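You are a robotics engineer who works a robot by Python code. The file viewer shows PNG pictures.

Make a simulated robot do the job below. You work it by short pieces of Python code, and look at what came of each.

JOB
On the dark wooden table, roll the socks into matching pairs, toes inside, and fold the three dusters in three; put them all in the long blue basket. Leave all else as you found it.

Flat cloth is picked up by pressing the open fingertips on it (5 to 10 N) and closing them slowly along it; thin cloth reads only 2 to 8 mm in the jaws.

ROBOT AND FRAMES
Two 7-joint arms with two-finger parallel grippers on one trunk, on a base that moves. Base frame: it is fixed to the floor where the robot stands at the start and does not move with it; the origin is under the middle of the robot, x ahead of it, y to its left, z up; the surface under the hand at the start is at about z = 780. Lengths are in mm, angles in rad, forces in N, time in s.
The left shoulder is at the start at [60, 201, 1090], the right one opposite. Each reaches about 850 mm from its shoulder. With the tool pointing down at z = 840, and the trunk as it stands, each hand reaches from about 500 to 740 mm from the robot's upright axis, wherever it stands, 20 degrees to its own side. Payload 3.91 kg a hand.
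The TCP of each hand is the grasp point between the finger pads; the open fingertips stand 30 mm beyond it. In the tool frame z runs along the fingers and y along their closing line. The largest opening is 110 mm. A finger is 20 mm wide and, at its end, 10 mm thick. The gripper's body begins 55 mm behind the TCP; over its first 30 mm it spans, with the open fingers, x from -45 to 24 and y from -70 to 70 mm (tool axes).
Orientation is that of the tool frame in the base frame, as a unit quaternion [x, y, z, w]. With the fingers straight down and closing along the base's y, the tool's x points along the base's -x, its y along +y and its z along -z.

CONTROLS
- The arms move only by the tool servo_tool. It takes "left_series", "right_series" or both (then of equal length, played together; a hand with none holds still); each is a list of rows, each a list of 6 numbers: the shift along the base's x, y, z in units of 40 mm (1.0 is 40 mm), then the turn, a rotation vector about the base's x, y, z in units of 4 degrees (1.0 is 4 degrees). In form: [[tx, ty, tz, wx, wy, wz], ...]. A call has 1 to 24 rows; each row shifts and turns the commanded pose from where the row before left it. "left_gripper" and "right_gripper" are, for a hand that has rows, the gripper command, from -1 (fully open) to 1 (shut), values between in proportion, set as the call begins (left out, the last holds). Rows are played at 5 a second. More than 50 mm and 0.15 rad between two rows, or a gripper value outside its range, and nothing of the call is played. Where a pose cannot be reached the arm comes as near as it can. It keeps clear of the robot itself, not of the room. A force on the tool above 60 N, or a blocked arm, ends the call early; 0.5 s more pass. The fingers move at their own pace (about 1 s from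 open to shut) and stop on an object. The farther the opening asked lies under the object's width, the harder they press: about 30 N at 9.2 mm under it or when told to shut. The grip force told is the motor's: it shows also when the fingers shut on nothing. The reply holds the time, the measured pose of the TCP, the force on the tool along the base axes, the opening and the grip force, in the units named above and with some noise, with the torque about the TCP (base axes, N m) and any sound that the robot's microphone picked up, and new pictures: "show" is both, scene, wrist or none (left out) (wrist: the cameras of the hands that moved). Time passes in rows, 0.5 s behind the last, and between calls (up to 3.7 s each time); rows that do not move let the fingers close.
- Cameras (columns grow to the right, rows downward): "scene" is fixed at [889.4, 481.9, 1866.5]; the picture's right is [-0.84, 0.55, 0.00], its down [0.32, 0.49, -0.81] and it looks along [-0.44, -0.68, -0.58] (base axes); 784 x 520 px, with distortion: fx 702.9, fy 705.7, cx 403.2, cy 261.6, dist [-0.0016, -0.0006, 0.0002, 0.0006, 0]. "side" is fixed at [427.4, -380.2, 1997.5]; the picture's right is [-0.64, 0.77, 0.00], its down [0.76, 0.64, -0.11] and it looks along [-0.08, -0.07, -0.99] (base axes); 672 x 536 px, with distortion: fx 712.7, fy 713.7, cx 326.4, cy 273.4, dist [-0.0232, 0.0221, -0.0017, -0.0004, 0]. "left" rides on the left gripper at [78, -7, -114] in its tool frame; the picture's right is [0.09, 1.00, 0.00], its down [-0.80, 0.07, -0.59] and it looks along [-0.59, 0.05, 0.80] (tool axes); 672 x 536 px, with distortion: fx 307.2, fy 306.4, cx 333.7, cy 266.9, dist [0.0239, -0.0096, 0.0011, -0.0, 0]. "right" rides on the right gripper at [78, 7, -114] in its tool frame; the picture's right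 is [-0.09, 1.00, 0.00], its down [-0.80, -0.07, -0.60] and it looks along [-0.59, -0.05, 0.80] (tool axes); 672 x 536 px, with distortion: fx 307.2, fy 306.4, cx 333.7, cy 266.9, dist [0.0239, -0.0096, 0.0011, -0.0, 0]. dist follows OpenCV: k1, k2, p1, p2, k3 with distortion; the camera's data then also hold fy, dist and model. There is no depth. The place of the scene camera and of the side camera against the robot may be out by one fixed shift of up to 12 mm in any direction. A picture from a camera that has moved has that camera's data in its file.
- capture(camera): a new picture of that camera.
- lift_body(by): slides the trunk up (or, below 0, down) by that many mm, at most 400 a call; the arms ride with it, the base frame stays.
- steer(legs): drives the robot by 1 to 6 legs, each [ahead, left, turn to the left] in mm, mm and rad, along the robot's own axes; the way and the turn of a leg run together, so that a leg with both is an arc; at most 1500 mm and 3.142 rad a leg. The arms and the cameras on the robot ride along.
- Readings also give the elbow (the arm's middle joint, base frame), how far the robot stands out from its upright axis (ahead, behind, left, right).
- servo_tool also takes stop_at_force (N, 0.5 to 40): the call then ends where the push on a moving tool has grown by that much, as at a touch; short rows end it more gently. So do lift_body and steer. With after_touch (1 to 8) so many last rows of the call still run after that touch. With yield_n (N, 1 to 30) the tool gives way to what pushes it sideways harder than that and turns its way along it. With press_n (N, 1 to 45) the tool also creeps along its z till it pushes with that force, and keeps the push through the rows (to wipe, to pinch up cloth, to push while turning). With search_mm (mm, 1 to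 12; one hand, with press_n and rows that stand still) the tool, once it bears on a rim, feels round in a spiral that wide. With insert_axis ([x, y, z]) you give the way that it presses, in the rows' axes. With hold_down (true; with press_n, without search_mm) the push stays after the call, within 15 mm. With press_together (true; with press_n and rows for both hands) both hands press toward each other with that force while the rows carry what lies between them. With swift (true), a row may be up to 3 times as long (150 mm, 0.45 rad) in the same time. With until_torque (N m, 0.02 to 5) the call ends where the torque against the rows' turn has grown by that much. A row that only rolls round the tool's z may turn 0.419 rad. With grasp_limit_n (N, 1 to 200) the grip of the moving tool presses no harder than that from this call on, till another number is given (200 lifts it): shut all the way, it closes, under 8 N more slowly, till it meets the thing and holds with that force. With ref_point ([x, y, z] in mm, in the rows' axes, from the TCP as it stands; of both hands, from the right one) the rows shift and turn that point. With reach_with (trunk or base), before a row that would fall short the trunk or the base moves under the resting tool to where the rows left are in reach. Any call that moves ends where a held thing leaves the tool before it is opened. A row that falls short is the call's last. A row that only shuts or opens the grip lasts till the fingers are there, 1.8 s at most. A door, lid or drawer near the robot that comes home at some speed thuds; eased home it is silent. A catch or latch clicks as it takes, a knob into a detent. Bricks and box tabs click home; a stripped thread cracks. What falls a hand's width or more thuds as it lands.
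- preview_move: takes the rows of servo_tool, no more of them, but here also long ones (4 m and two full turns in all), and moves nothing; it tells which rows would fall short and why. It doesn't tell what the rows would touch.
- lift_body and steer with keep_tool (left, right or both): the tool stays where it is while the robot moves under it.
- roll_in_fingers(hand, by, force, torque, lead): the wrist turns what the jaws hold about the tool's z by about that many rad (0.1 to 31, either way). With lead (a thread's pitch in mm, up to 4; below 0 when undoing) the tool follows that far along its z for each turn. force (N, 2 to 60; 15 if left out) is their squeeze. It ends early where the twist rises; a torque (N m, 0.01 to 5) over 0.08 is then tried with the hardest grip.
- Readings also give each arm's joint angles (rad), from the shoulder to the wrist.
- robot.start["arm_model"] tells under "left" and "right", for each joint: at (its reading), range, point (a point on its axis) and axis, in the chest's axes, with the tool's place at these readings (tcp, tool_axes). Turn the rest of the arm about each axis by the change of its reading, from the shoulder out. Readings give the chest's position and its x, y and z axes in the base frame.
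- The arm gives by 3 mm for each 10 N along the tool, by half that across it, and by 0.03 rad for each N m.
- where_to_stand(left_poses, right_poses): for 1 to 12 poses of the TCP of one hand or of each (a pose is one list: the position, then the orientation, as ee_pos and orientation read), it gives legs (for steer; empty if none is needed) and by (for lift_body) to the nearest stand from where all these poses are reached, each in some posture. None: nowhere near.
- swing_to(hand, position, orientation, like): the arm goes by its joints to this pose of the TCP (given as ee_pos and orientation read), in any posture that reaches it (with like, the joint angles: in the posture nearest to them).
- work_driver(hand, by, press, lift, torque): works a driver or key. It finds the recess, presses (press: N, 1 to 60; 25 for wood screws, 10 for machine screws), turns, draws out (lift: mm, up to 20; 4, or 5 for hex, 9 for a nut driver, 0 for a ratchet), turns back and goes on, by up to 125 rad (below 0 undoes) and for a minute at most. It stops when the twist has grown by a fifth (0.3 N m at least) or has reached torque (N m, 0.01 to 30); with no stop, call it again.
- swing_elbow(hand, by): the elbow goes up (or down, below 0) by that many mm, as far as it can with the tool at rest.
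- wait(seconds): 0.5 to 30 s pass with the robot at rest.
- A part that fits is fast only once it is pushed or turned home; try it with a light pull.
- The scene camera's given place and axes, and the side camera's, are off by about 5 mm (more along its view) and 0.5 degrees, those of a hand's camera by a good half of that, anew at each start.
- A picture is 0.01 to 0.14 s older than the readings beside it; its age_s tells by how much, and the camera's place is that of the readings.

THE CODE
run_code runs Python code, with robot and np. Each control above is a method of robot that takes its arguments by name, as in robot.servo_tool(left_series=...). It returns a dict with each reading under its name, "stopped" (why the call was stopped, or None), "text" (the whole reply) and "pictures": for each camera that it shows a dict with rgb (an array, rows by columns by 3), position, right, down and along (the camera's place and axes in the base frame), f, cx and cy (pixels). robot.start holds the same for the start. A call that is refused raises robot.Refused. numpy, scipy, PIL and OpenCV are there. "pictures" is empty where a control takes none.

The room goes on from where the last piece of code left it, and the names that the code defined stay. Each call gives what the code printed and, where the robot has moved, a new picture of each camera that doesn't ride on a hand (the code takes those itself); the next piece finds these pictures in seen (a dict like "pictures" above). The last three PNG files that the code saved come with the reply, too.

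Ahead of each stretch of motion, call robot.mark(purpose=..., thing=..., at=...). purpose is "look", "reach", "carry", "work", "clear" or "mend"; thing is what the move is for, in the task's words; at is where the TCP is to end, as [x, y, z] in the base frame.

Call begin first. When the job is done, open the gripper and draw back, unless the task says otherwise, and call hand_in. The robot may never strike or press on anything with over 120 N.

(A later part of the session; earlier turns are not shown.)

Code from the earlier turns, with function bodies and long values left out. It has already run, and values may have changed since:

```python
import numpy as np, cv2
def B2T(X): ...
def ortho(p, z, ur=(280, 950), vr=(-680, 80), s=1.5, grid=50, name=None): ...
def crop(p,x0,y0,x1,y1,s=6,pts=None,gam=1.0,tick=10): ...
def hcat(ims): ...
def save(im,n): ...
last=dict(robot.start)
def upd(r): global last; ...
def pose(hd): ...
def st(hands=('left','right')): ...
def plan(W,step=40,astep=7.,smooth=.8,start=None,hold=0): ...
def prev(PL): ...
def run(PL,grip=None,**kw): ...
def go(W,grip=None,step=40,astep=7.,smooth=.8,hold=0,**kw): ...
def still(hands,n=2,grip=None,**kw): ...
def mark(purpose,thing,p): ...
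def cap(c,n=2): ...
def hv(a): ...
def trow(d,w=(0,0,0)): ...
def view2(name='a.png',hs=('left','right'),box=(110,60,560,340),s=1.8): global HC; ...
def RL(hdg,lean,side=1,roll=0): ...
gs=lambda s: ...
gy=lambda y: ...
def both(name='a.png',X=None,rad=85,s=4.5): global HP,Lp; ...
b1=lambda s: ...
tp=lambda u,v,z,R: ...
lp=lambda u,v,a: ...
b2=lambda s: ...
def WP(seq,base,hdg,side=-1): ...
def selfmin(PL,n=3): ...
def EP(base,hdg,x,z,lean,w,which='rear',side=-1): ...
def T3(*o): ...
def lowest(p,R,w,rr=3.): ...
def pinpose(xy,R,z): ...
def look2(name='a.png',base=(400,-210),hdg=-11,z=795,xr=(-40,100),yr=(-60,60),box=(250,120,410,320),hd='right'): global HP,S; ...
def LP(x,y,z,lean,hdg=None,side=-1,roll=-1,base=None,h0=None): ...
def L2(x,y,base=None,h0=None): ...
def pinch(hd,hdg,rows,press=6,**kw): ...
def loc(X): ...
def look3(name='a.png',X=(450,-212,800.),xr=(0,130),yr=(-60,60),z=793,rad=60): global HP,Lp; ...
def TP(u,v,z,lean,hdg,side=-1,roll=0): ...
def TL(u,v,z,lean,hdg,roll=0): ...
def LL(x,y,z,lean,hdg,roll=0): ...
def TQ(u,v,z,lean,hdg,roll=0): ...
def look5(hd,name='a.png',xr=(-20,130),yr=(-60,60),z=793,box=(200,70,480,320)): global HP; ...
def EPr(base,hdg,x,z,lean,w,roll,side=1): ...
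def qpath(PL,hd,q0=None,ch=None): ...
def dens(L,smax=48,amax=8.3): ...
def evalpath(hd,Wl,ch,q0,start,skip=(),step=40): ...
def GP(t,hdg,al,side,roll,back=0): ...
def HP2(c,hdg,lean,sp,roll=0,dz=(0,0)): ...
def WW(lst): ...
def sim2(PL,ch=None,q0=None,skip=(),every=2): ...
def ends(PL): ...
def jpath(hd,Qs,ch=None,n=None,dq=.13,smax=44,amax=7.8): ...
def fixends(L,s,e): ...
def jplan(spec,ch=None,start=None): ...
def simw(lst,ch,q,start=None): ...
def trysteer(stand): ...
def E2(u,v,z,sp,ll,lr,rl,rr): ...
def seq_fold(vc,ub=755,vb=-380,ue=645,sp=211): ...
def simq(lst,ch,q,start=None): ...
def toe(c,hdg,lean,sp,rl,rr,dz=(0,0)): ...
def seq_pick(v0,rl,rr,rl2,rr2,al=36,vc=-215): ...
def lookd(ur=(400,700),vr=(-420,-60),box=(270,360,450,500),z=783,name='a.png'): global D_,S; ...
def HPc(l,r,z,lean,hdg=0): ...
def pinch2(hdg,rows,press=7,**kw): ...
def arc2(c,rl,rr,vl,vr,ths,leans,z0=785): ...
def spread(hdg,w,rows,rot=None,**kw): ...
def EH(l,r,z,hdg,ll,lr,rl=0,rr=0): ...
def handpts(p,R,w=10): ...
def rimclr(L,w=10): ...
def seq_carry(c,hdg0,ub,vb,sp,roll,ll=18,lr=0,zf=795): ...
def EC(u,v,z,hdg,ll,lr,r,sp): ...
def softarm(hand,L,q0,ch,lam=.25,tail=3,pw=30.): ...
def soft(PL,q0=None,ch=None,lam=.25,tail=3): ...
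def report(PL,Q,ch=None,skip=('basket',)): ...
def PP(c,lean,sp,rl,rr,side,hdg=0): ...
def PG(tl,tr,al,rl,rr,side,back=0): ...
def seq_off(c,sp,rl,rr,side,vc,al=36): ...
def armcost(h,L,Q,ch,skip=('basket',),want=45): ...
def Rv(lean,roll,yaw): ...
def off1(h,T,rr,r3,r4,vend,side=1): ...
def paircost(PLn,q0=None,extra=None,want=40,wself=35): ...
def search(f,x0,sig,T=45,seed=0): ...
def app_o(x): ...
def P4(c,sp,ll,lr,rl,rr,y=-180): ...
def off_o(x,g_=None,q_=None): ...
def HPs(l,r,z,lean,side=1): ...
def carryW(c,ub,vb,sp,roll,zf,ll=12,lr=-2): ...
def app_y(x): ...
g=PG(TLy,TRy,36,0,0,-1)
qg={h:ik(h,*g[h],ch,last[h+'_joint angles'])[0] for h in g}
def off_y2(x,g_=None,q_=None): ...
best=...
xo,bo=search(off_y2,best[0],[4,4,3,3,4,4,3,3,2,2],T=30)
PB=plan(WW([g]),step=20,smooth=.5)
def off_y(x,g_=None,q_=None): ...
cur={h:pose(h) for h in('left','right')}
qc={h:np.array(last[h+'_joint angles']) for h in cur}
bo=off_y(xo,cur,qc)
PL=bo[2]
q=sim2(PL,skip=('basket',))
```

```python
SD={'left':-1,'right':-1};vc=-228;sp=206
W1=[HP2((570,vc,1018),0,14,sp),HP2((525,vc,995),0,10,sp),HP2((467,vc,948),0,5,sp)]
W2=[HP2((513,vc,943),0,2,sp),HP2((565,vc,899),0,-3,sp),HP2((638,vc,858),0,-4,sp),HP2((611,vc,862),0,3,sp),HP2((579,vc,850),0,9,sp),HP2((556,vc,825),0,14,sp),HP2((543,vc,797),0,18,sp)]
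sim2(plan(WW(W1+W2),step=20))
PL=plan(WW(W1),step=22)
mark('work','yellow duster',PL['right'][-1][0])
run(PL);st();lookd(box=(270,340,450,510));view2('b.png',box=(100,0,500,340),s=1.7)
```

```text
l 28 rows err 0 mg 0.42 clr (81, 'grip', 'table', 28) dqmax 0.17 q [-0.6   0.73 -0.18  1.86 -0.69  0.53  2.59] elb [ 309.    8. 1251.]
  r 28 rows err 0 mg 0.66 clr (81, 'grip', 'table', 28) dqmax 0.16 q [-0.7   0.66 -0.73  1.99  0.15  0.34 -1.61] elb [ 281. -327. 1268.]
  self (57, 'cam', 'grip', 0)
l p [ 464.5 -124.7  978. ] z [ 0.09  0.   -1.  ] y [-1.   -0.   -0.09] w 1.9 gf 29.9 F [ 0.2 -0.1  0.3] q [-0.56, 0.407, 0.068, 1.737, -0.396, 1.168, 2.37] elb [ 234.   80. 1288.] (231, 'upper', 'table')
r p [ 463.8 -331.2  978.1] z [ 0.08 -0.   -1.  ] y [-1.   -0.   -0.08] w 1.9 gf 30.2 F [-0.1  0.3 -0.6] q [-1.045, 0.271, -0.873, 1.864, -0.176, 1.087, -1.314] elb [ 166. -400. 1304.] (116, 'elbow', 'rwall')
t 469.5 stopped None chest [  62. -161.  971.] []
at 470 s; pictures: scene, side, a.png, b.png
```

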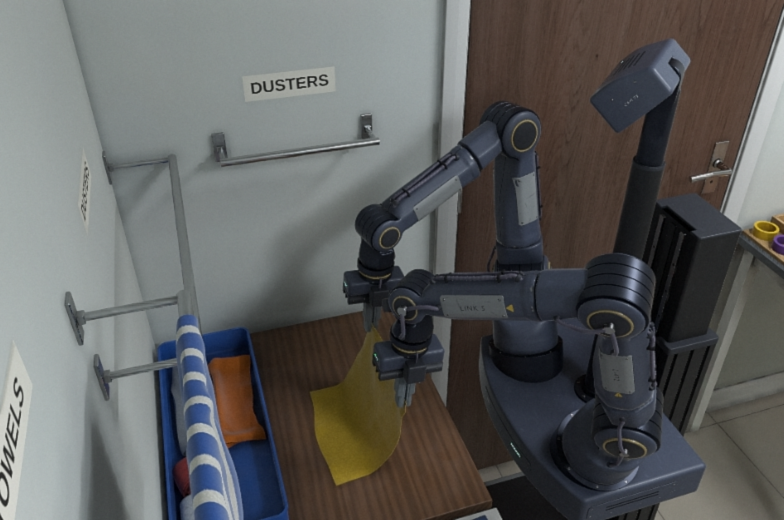

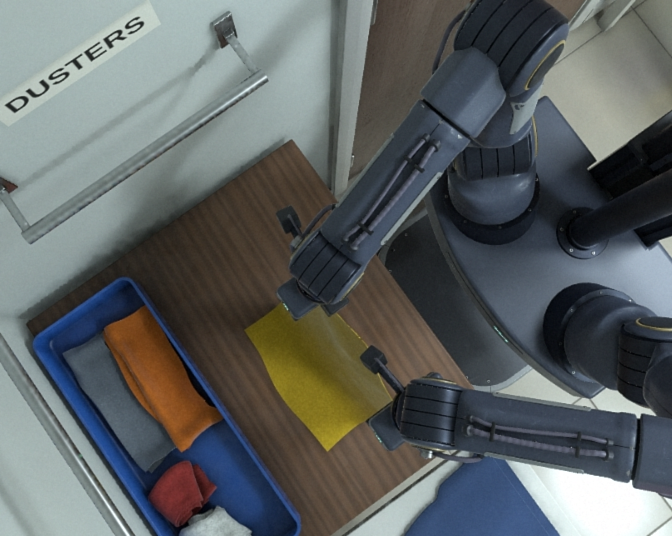

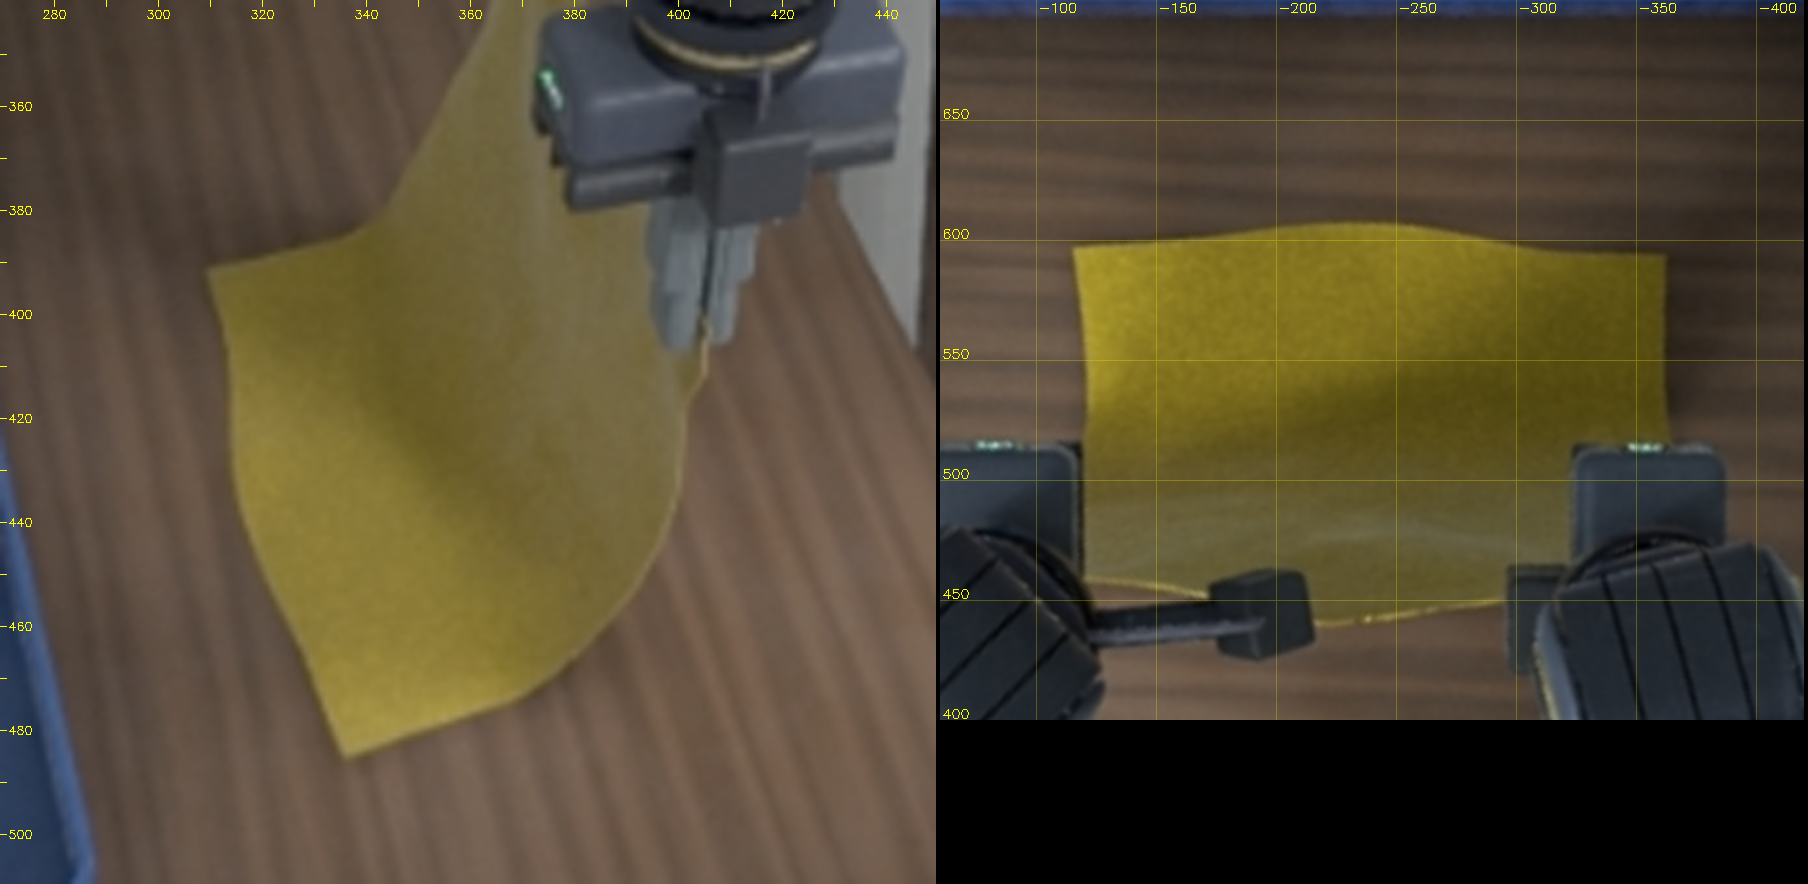

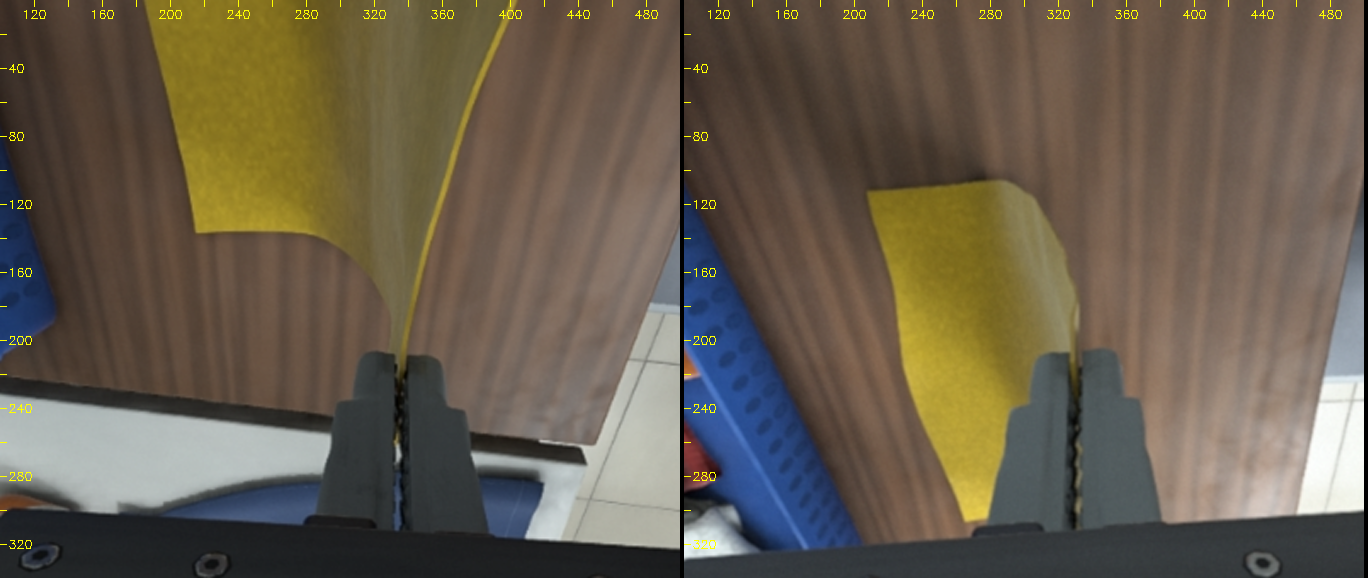

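```python
vc=-237
W=[HP2((509,-233,943),0,2,sp),HP2((560,-236,899),0,-3,sp),HP2((612,vc,866),0,-5,sp),HP2((635,vc,858),0,-3,sp)]
PL=plan(WW(W),step=16);sim2(PL)
mark('work','yellow duster',PL['right'][-1][0])
run(PL);st();lookd(box=(270,350,450,500));view2('b.png',box=(170,0,570,340),s=1.9)
```

```text
l 15 rows err 0 mg 0.63 clr (102, 'grip', 'basket', 15) dqmax 0.06 q [-0.35  0.99  0.04  1.02 -0.35  1.34  2.08] elb [ 386.   13. 1179.]
  r 15 rows err 0 mg 0.75 clr (102, 'grip', 'basket', 15) dqmax 0.06 q [-0.46  0.91 -0.68  1.18  0.18  1.24 -1.63] elb [ 358. -321. 1208.]
  self (58, 'cam', 'grip', 0)
l p [ 636.2 -133.9  887.7] z [-0.05 -0.   -1.  ] y [-1.   -0.    0.05] w 1.9 gf 30.1 F [-0.2 -0.4  0.2] q [-0.351, 0.977, 0.047, 1.035, -0.353, 1.33, 2.084] elb [ 384.   15. 1182.] (102, 'grip', 'basket')
r p [ 636.4 -339.9  887.3] z [-0.05  0.   -1.  ] y [-1.   -0.    0.05] w 1.9 gf 29.8 F [ 0.2  0.6 -0.4] q [-0.466, 0.888, -0.658, 1.196, 0.154, 1.227, -1.621] elb [ 355. -326. 1212.] (102, 'grip', 'basket')
t 473.3 stopped None chest [  63. -161.  971.] []
at 473 s; pictures: scene, side, a.png, b.png
```

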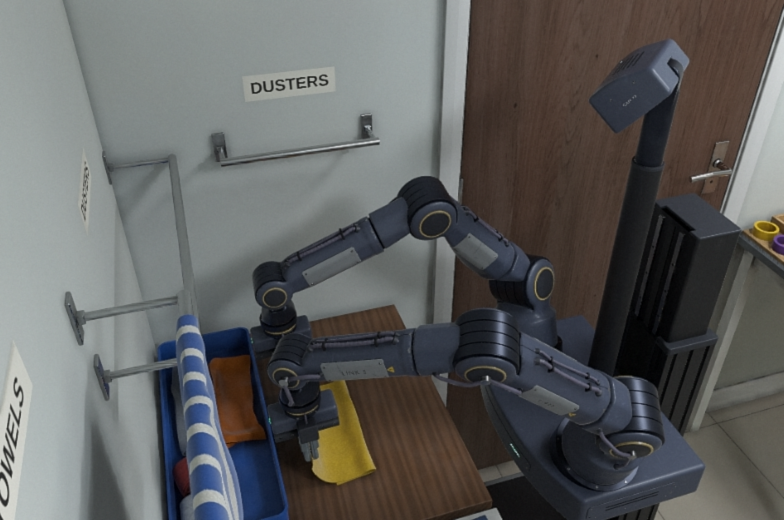

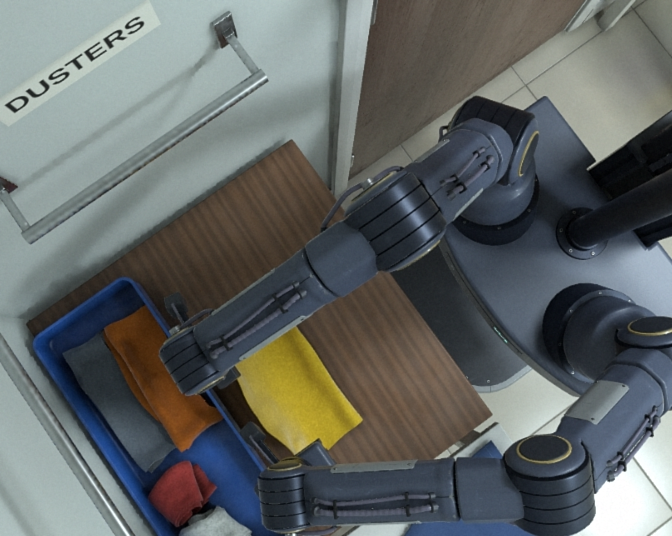

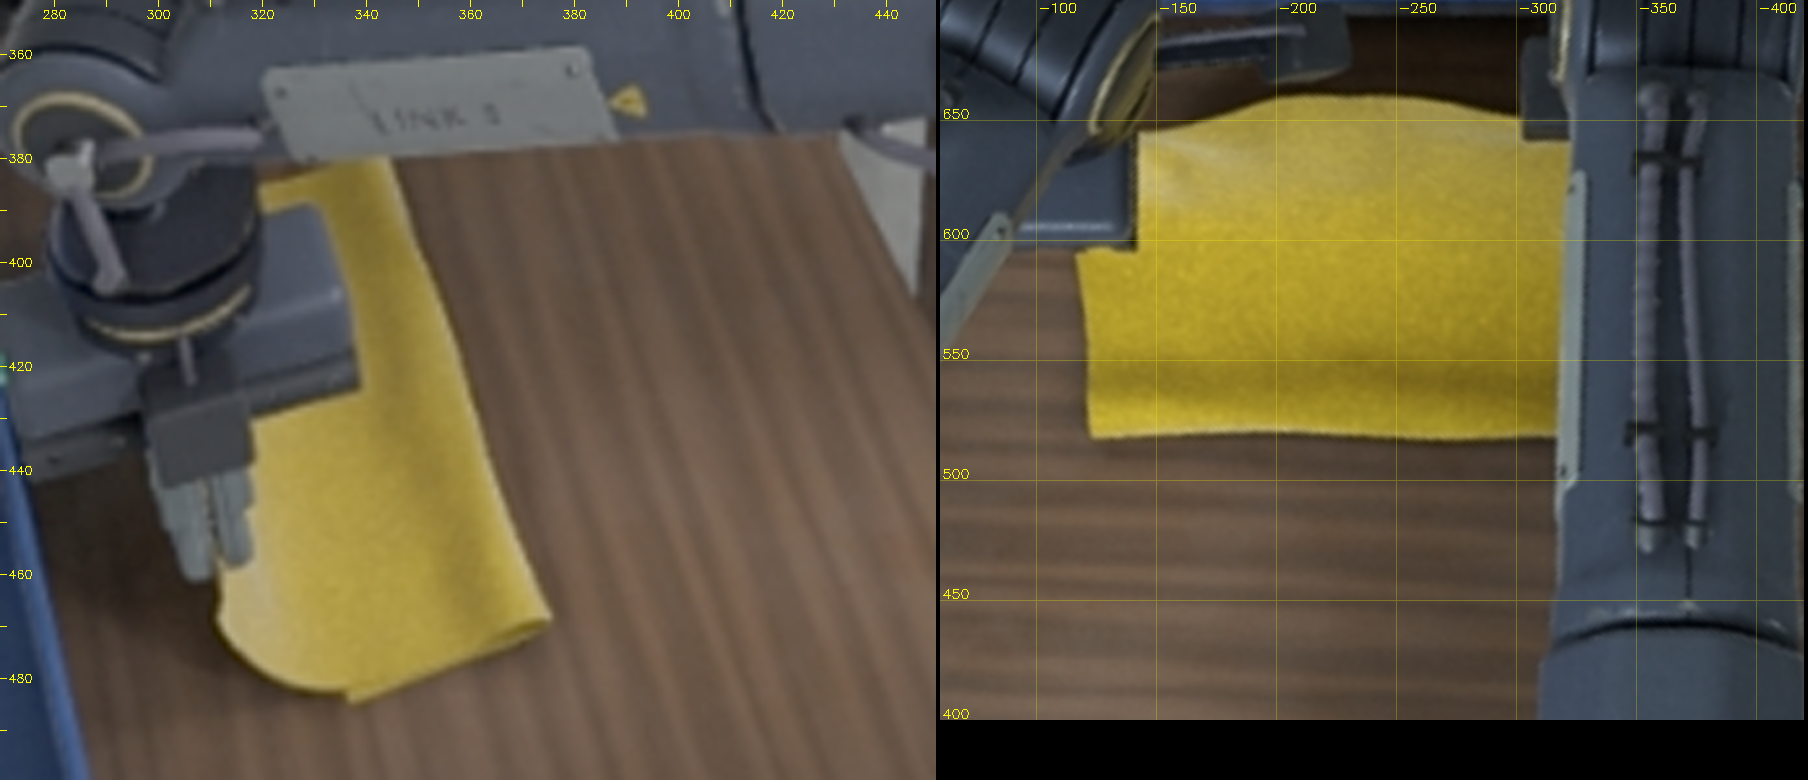

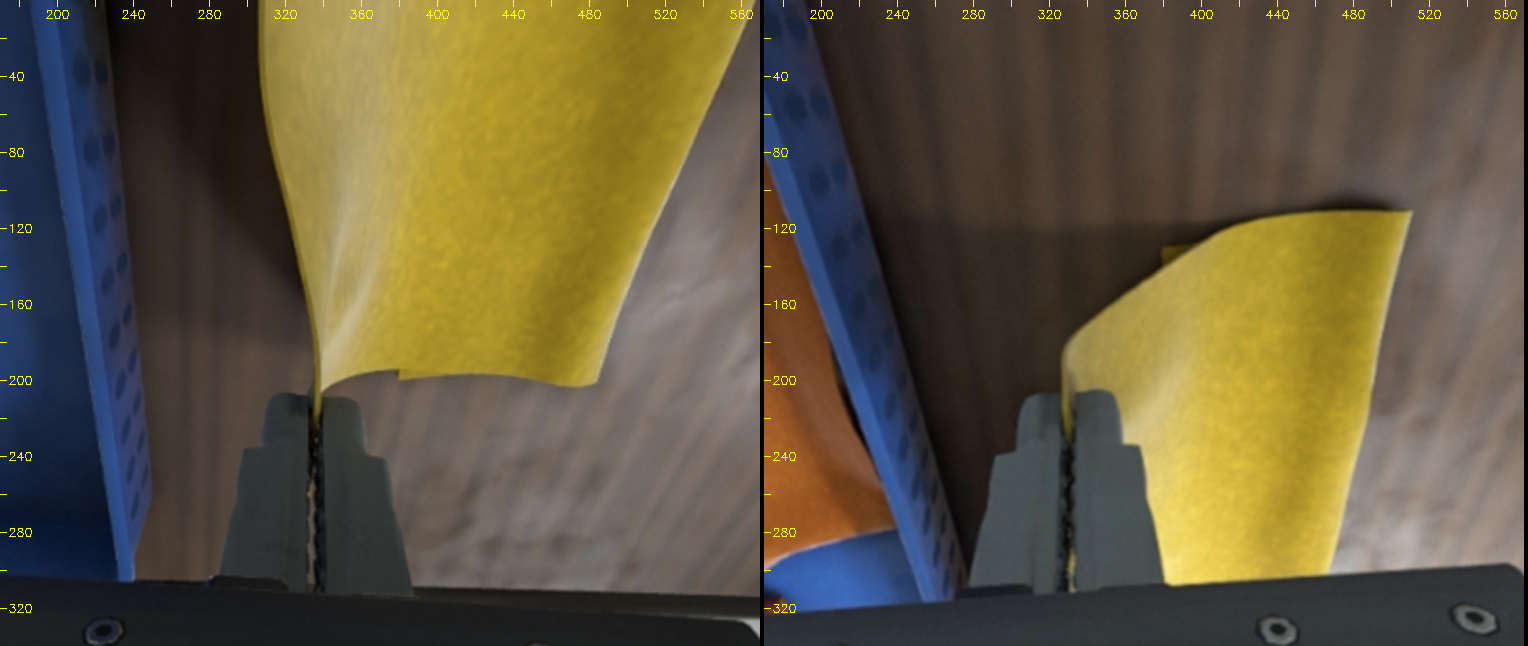

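```python
sp=209
W=[HP2((606,vc,862),0,3,sp),HP2((575,vc,850),0,10,sp),HP2((552,vc,825),0,16,sp),HPs((538,vc+sp/2),(543,vc-sp/2),797,20,-1)]
PL=plan(WW(W),step=14,smooth=.7);q=sim2(PL)
mark('work','yellow duster',PL['right'][-1][0])
run(PL);st();lookd(box=(270,350,450,500));view2('b.png',box=(170,60,500,320),s=2.3)
```

```text
l 12 rows err 0 mg 0.34 clr (78, 'grip', 'table', 12) dqmax 0.11 q [-0.66  0.73 -0.22  1.89 -0.73  0.48  2.67] elb [ 301.   -3. 1254.]
  r 12 rows err 0 mg 0.63 clr (78, 'grip', 'table', 12) dqmax 0.1 q [-0.67  0.63 -0.72  2.03  0.1   0.28 -1.6 ] elb [ 278. -339. 1270.]
  self (58, 'cam', 'grip', 0)
l p [ 527.9 -132.8  825. ] z [ 0.35  0.   -0.94] y [-0.94 -0.   -0.35] w 1.9 gf 30.1 F [-0.2 -0.1  0.5] q [-0.67, 0.733, -0.23, 1.897, -0.744, 0.478, 2.679] elb [ 298.   -6. 1256.] (79, 'grip', 'table')
r p [ 532.3 -340.9  825.6] z [ 0.34  0.   -0.94] y [-0.94 -0.   -0.34] w 1.9 gf 29.8 F [-0.   0.5 -0.1] q [-0.674, 0.63, -0.716, 2.028, 0.103, 0.286, -1.604] elb [ 276. -340. 1271.] (80, 'grip', 'table')
t 476.1 stopped None chest [  62. -161.  972.] []
at 476 s; pictures: scene, side, a.png, b.png
```

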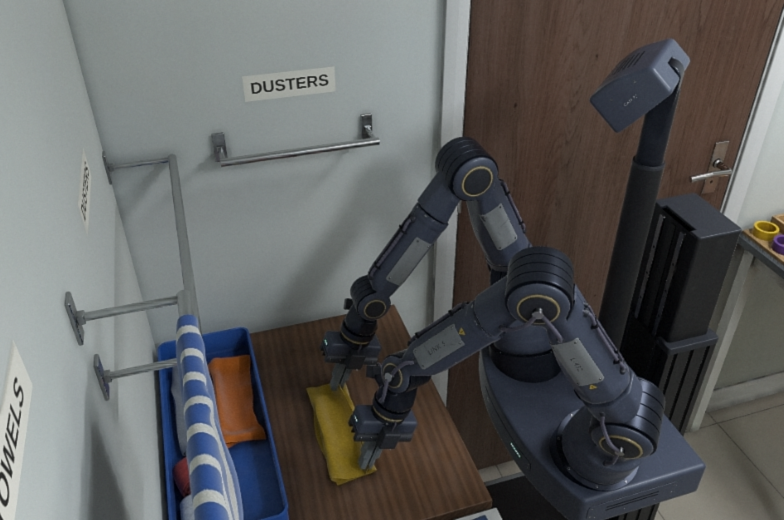

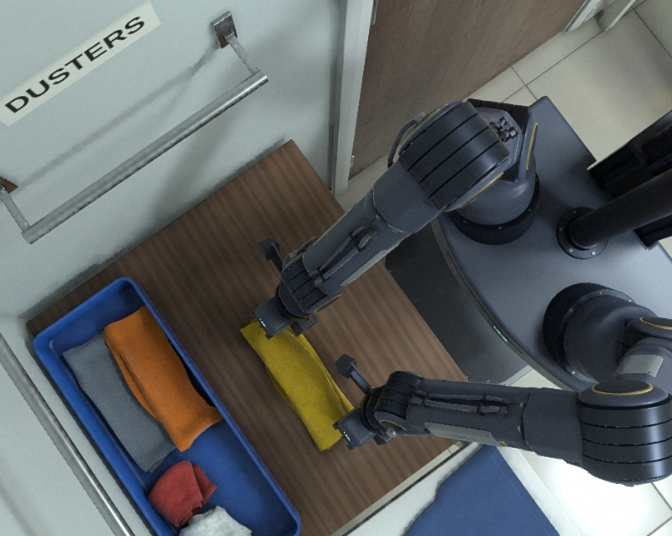

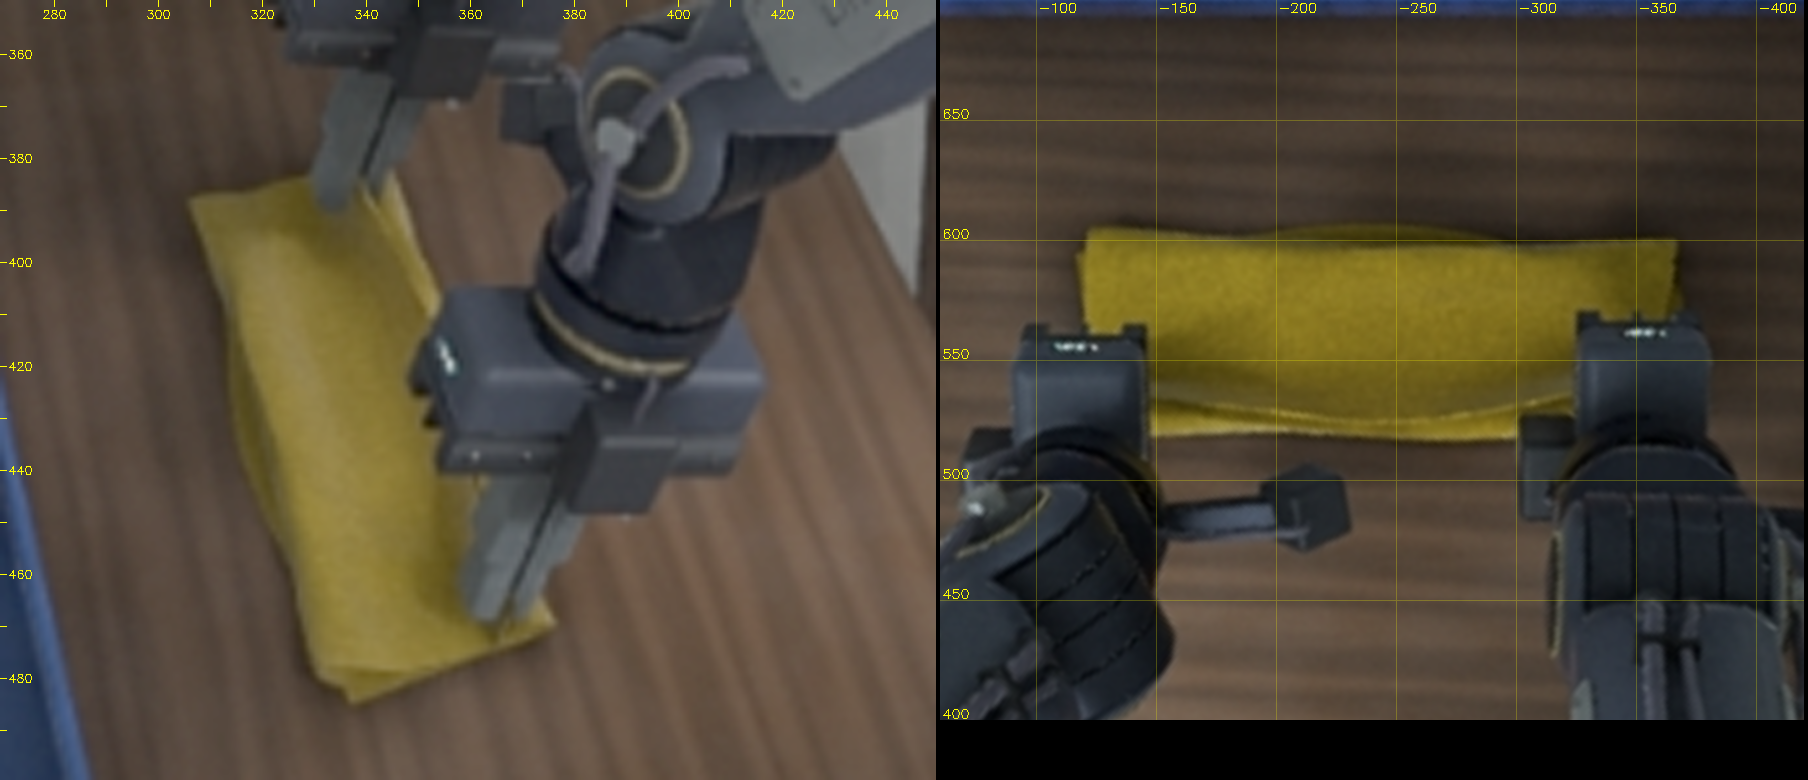

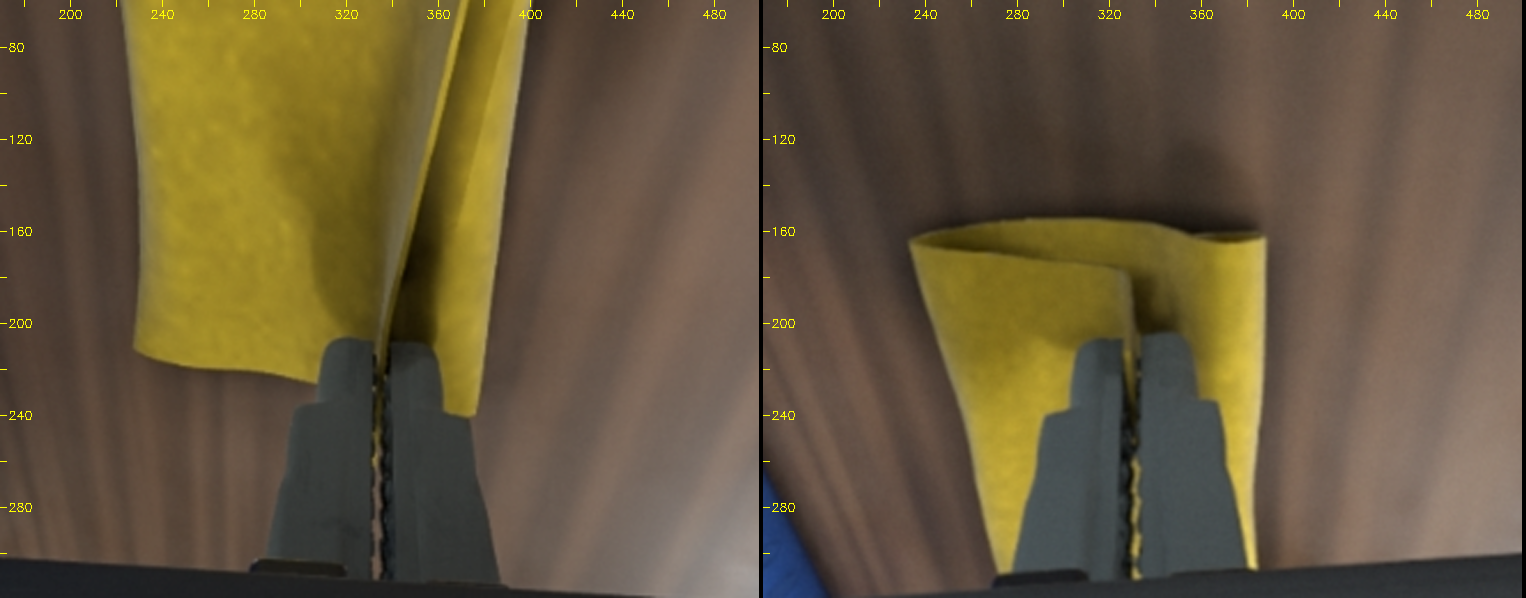

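```python
W=[HP2((531,vc,812),0,13,sp),{'left':tp(548,-136,822,RL(-45,0,-1)),'right':tp(548,-345,822,RL(-45,0,-1))},EH((559,-137),(558,-350),804,-90,3,-3)]
PL=plan(WW(W),step=15,astep=8,smooth=.6);sim2(PL)
mark('clear','yellow duster',pose('right')[0])
still(['left','right'],1,{'left':24,'right':24})
mark('reach','yellow duster',PL['right'][-1][0])
run({h:L[:4] for h,L in PL.items()});run({h:L[3:] for h,L in PL.items()},{'left':46,'right':46});st()
HC={h:cap(h,4) for h in('left','right')}
save(hcat([crop(HC[h],200,100,470,320,3,gam=.8,tick=20) for h in HC]),'a.png')
save(hcat([ortho(HC['left'],786,(500,620),(-200,-80),5,10),ortho(HC['right'],786,(500,620),(-410,-290),5,10)]),'b.png')
```

```text
l 14 rows err 0 mg 0.33 clr (78, 'grip', 'table', 0) dqmax 0.17 q [-0.13  0.88  0.4   1.51 -0.68  1.04  0.84] elb [ 379.   84. 1186.]
  r 14 rows err 0 mg 0.63 clr (79, 'grip', 'table', 0) dqmax 0.15 q [-0.71  0.92 -1.04  1.65  0.58  0.96 -0.43] elb [ 326. -266. 1223.]
  self (60, 'cam', 'grip', 0)
l p [ 558.8 -135.6  834.1] z [-0.   -0.05 -1.  ] y [ 0.01  1.   -0.05] w 45.9 gf 0.0 F [ 0.1 -0.1  0.3] q [-0.14, 0.866, 0.38, 1.524, -0.665, 1.03, 0.827] elb [ 376.   82. 1189.] (105, 'grip', 'table')
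r p [ 558.2 -352.   833.6] z [-0.01  0.05 -1.  ] y [0.   1.   0.05] w 45.9 gf 0.0 F [-0.1  0.2  0. ] q [-0.724, 0.934, -1.058, 1.649, 0.586, 0.969, -0.431] elb [ 324. -262. 1222.] (105, 'grip', 'table')
t 480.8 stopped None chest [  63. -161.  971.] []
at 481 s; pictures: scene, side, a.png, b.png
```

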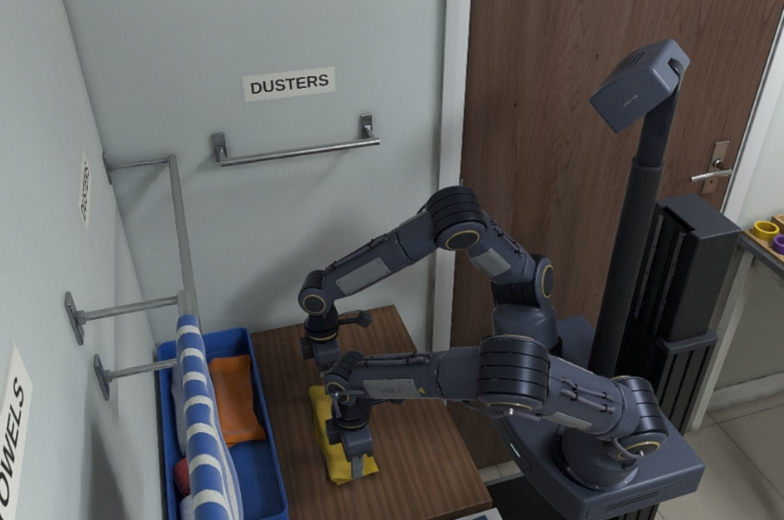

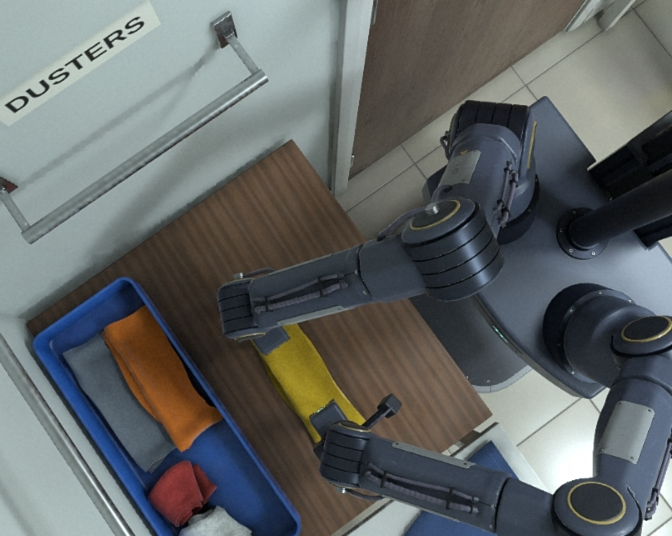

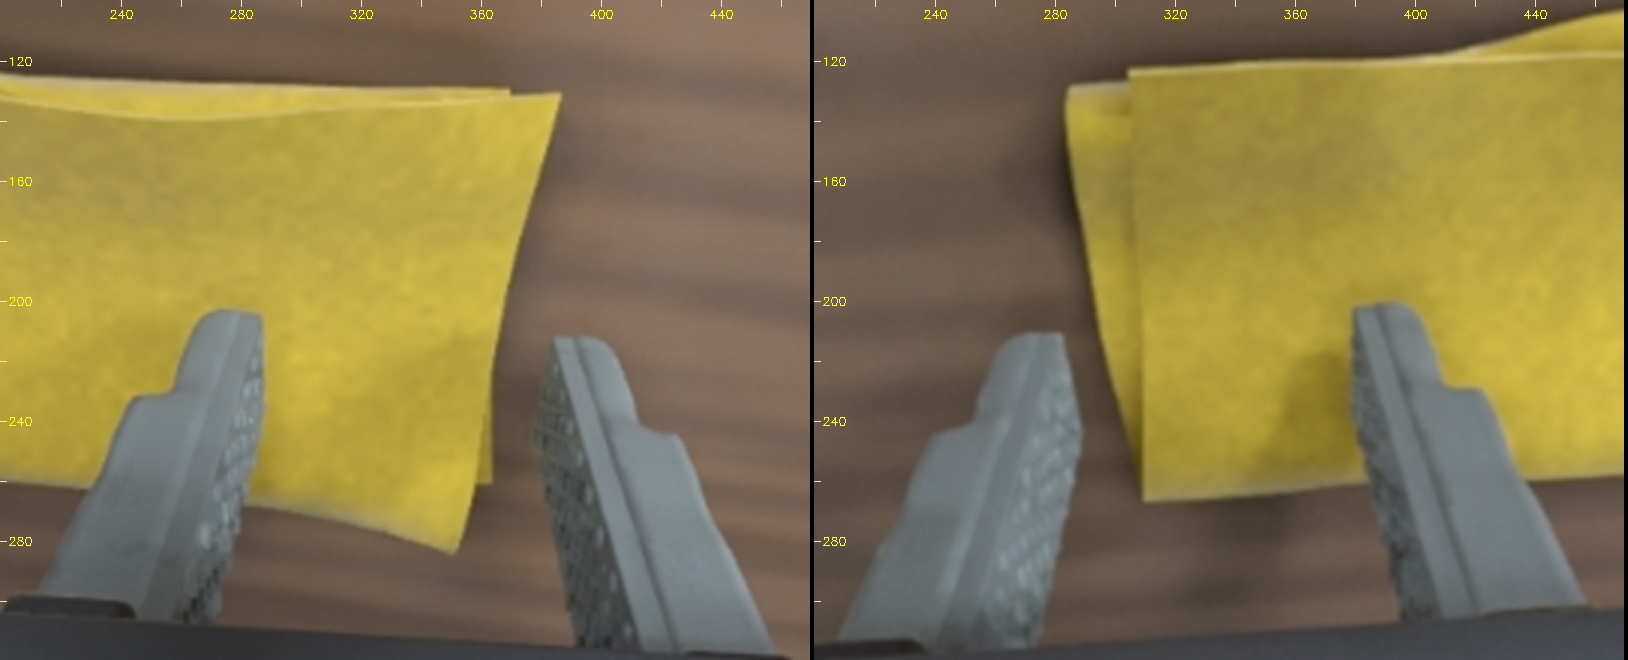

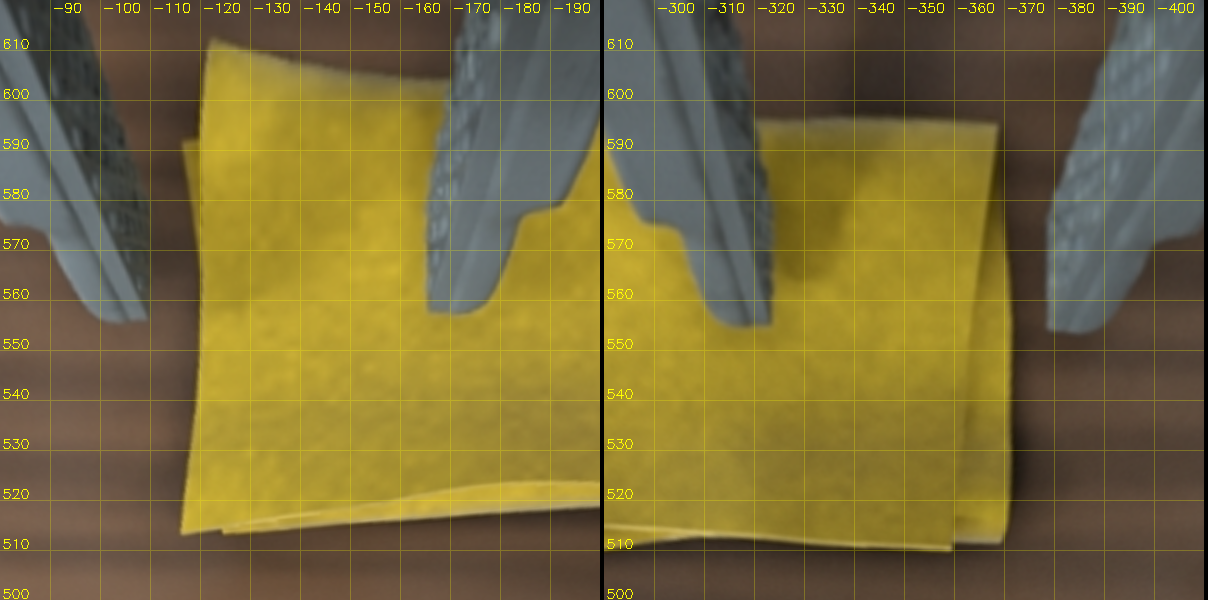

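```python
W=[EH((560,-140),(555,-351.5),785.5,-90,2.9,-3.0)]
mark('reach','yellow duster',W[0]['right'][0])
go(WW(W),step=9,smooth=.3)
mark('work','yellow duster',W[0]['right'][0])
still(['left','right'],5,press_n=7);st()
for h in('left','right'):print(h,B2T(last[h+'_moment']).round(2))
view2('a.png',box=(220,120,460,320),s=3.2)
```

```text
l p [ 559.7 -138.4  811.5] z [ 0.   -0.05 -1.  ] y [-0.    1.   -0.05] w 46.1 gf 0.6 F [1.  1.1 6.2] q [-0.136, 0.915, 0.374, 1.524, -0.705, 0.993, 0.862] elb [ 386.   77. 1178.] (83, 'grip', 'table')
r p [ 555.2 -353.   810.9] z [-0.    0.05 -1.  ] y [-0.    1.    0.05] w 45.7 gf 0.1 F [-1.7  0.2 10. ] q [-0.688, 0.958, -1.018, 1.674, 0.614, 0.906, -0.461] elb [ 334. -265. 1214.] (83, 'grip', 'table')
t 483.0 stopped None chest [  62. -161.  971.] []
left [ 0.16  0.01 -0.01]
right [-0.33  0.01 -0.02]
at 483 s; pictures: scene, side, a.png
```

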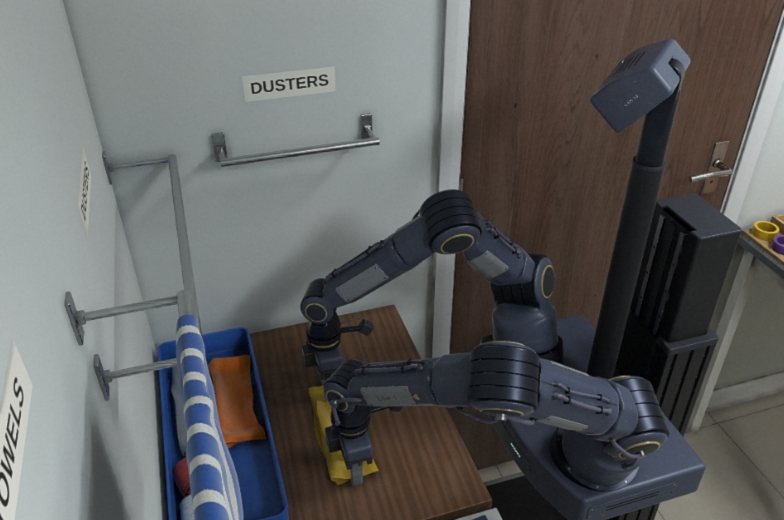

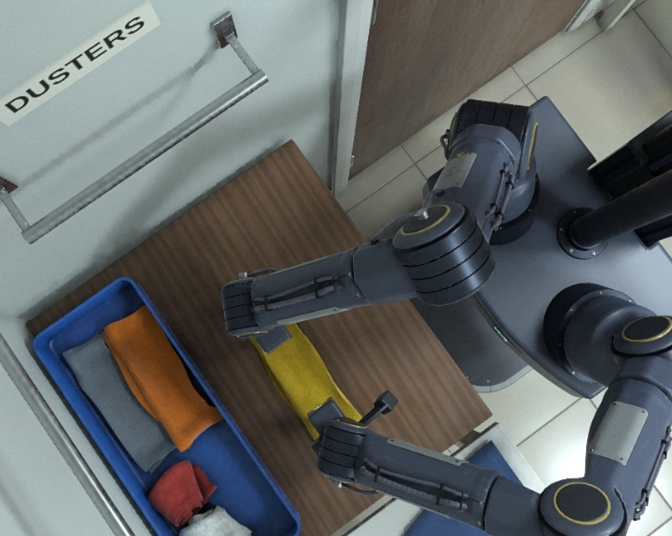

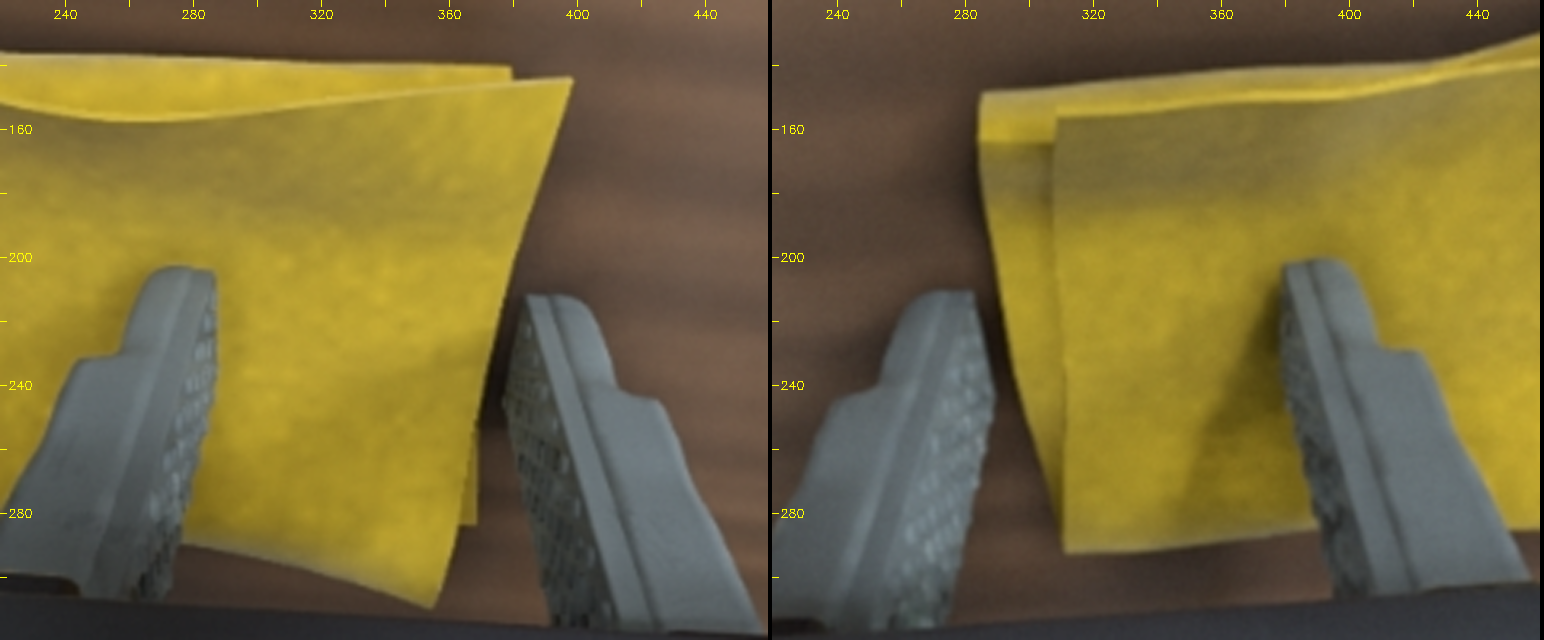

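```python
rows=[2,7,7,4,0,0];a={}
for hd,h_,rt in(('left',-90,.3),('right',90,-.6)):
    a[hd+'_series']=[trow(d*hv(h_),rt*hv(0)*(i==0)) for i,d in enumerate(rows)];a[hd+'_gripper']=1.0
upd(robot.servo_tool(**a,press_n=7));st()
wl,wr=last['left_grip_width'],last['right_grip_width']
if min(wl,wr)>2:
    tips={h:pose(h)[0]+30*pose(h)[1][:,2] for h in('left','right')};c=(tips['left']+tips['right'])/2;sp=np.linalg.norm((tips['left']-tips['right'])[:2])+2;print(c,sp)
    W=[EC(c[0]+3,c[1]-2,822,-90,6,-5,0,sp)]
    mark('carry','yellow duster',W[0]['right'][0])
    go(WW(W),step=12,smooth=.6);st()
view2('b.png',box=(130,40,530,340),s=1.9);lookd(z=820)
```

```text
l p [ 560.3 -158.   812.4] z [ 0.01 -0.05 -1.  ] y [-0.01  1.   -0.05] w 6.0 gf 23.3 F [1.  0.5 7.3] q [-0.18, 0.941, 0.368, 1.491, -0.7, 1.002, 0.892] elb [ 390.   63. 1175.] (84, 'grip', 'table')
r p [ 556.1 -332.9  811.7] z [ 0.    0.04 -1.  ] y [-0.    1.    0.04] w 3.6 gf 29.9 F [-0.5 -1.1  7.5] q [-0.73, 0.972, -1.009, 1.67, 0.613, 0.904, -0.415] elb [ 329. -253. 1214.] (84, 'grip', 'table')
t 485.3 stopped None chest [  62. -161.  971.] []
[ 558.31899506 -245.53315515  782.08375431] 174.06487732511053
l p [ 560.7 -158.   848.9] z [-0.01 -0.1  -1.  ] y [ 0.   1.  -0.1] w 5.6 gf 22.1 F [-0.  -0.2  0. ] q [-0.154, 0.878, 0.417, 1.475, -0.63, 1.061, 0.829] elb [ 378.   77. 1188.] (116, 'grip', 'basket')
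r p [ 560.6 -337.5  849.4] z [ 0.    0.09 -1.  ] y [0.   1.   0.09] w 3.2 gf 30.6 F [-0.2  0.4 -0.4] q [-0.738, 0.894, -1.037, 1.632, 0.572, 1.0, -0.396] elb [ 315. -269. 1231.] (117, 'grip', 'basket')
t 486.8 stopped None chest [  63. -161.  971.] []
at 487 s; pictures: scene, side, b.png, a.png
```

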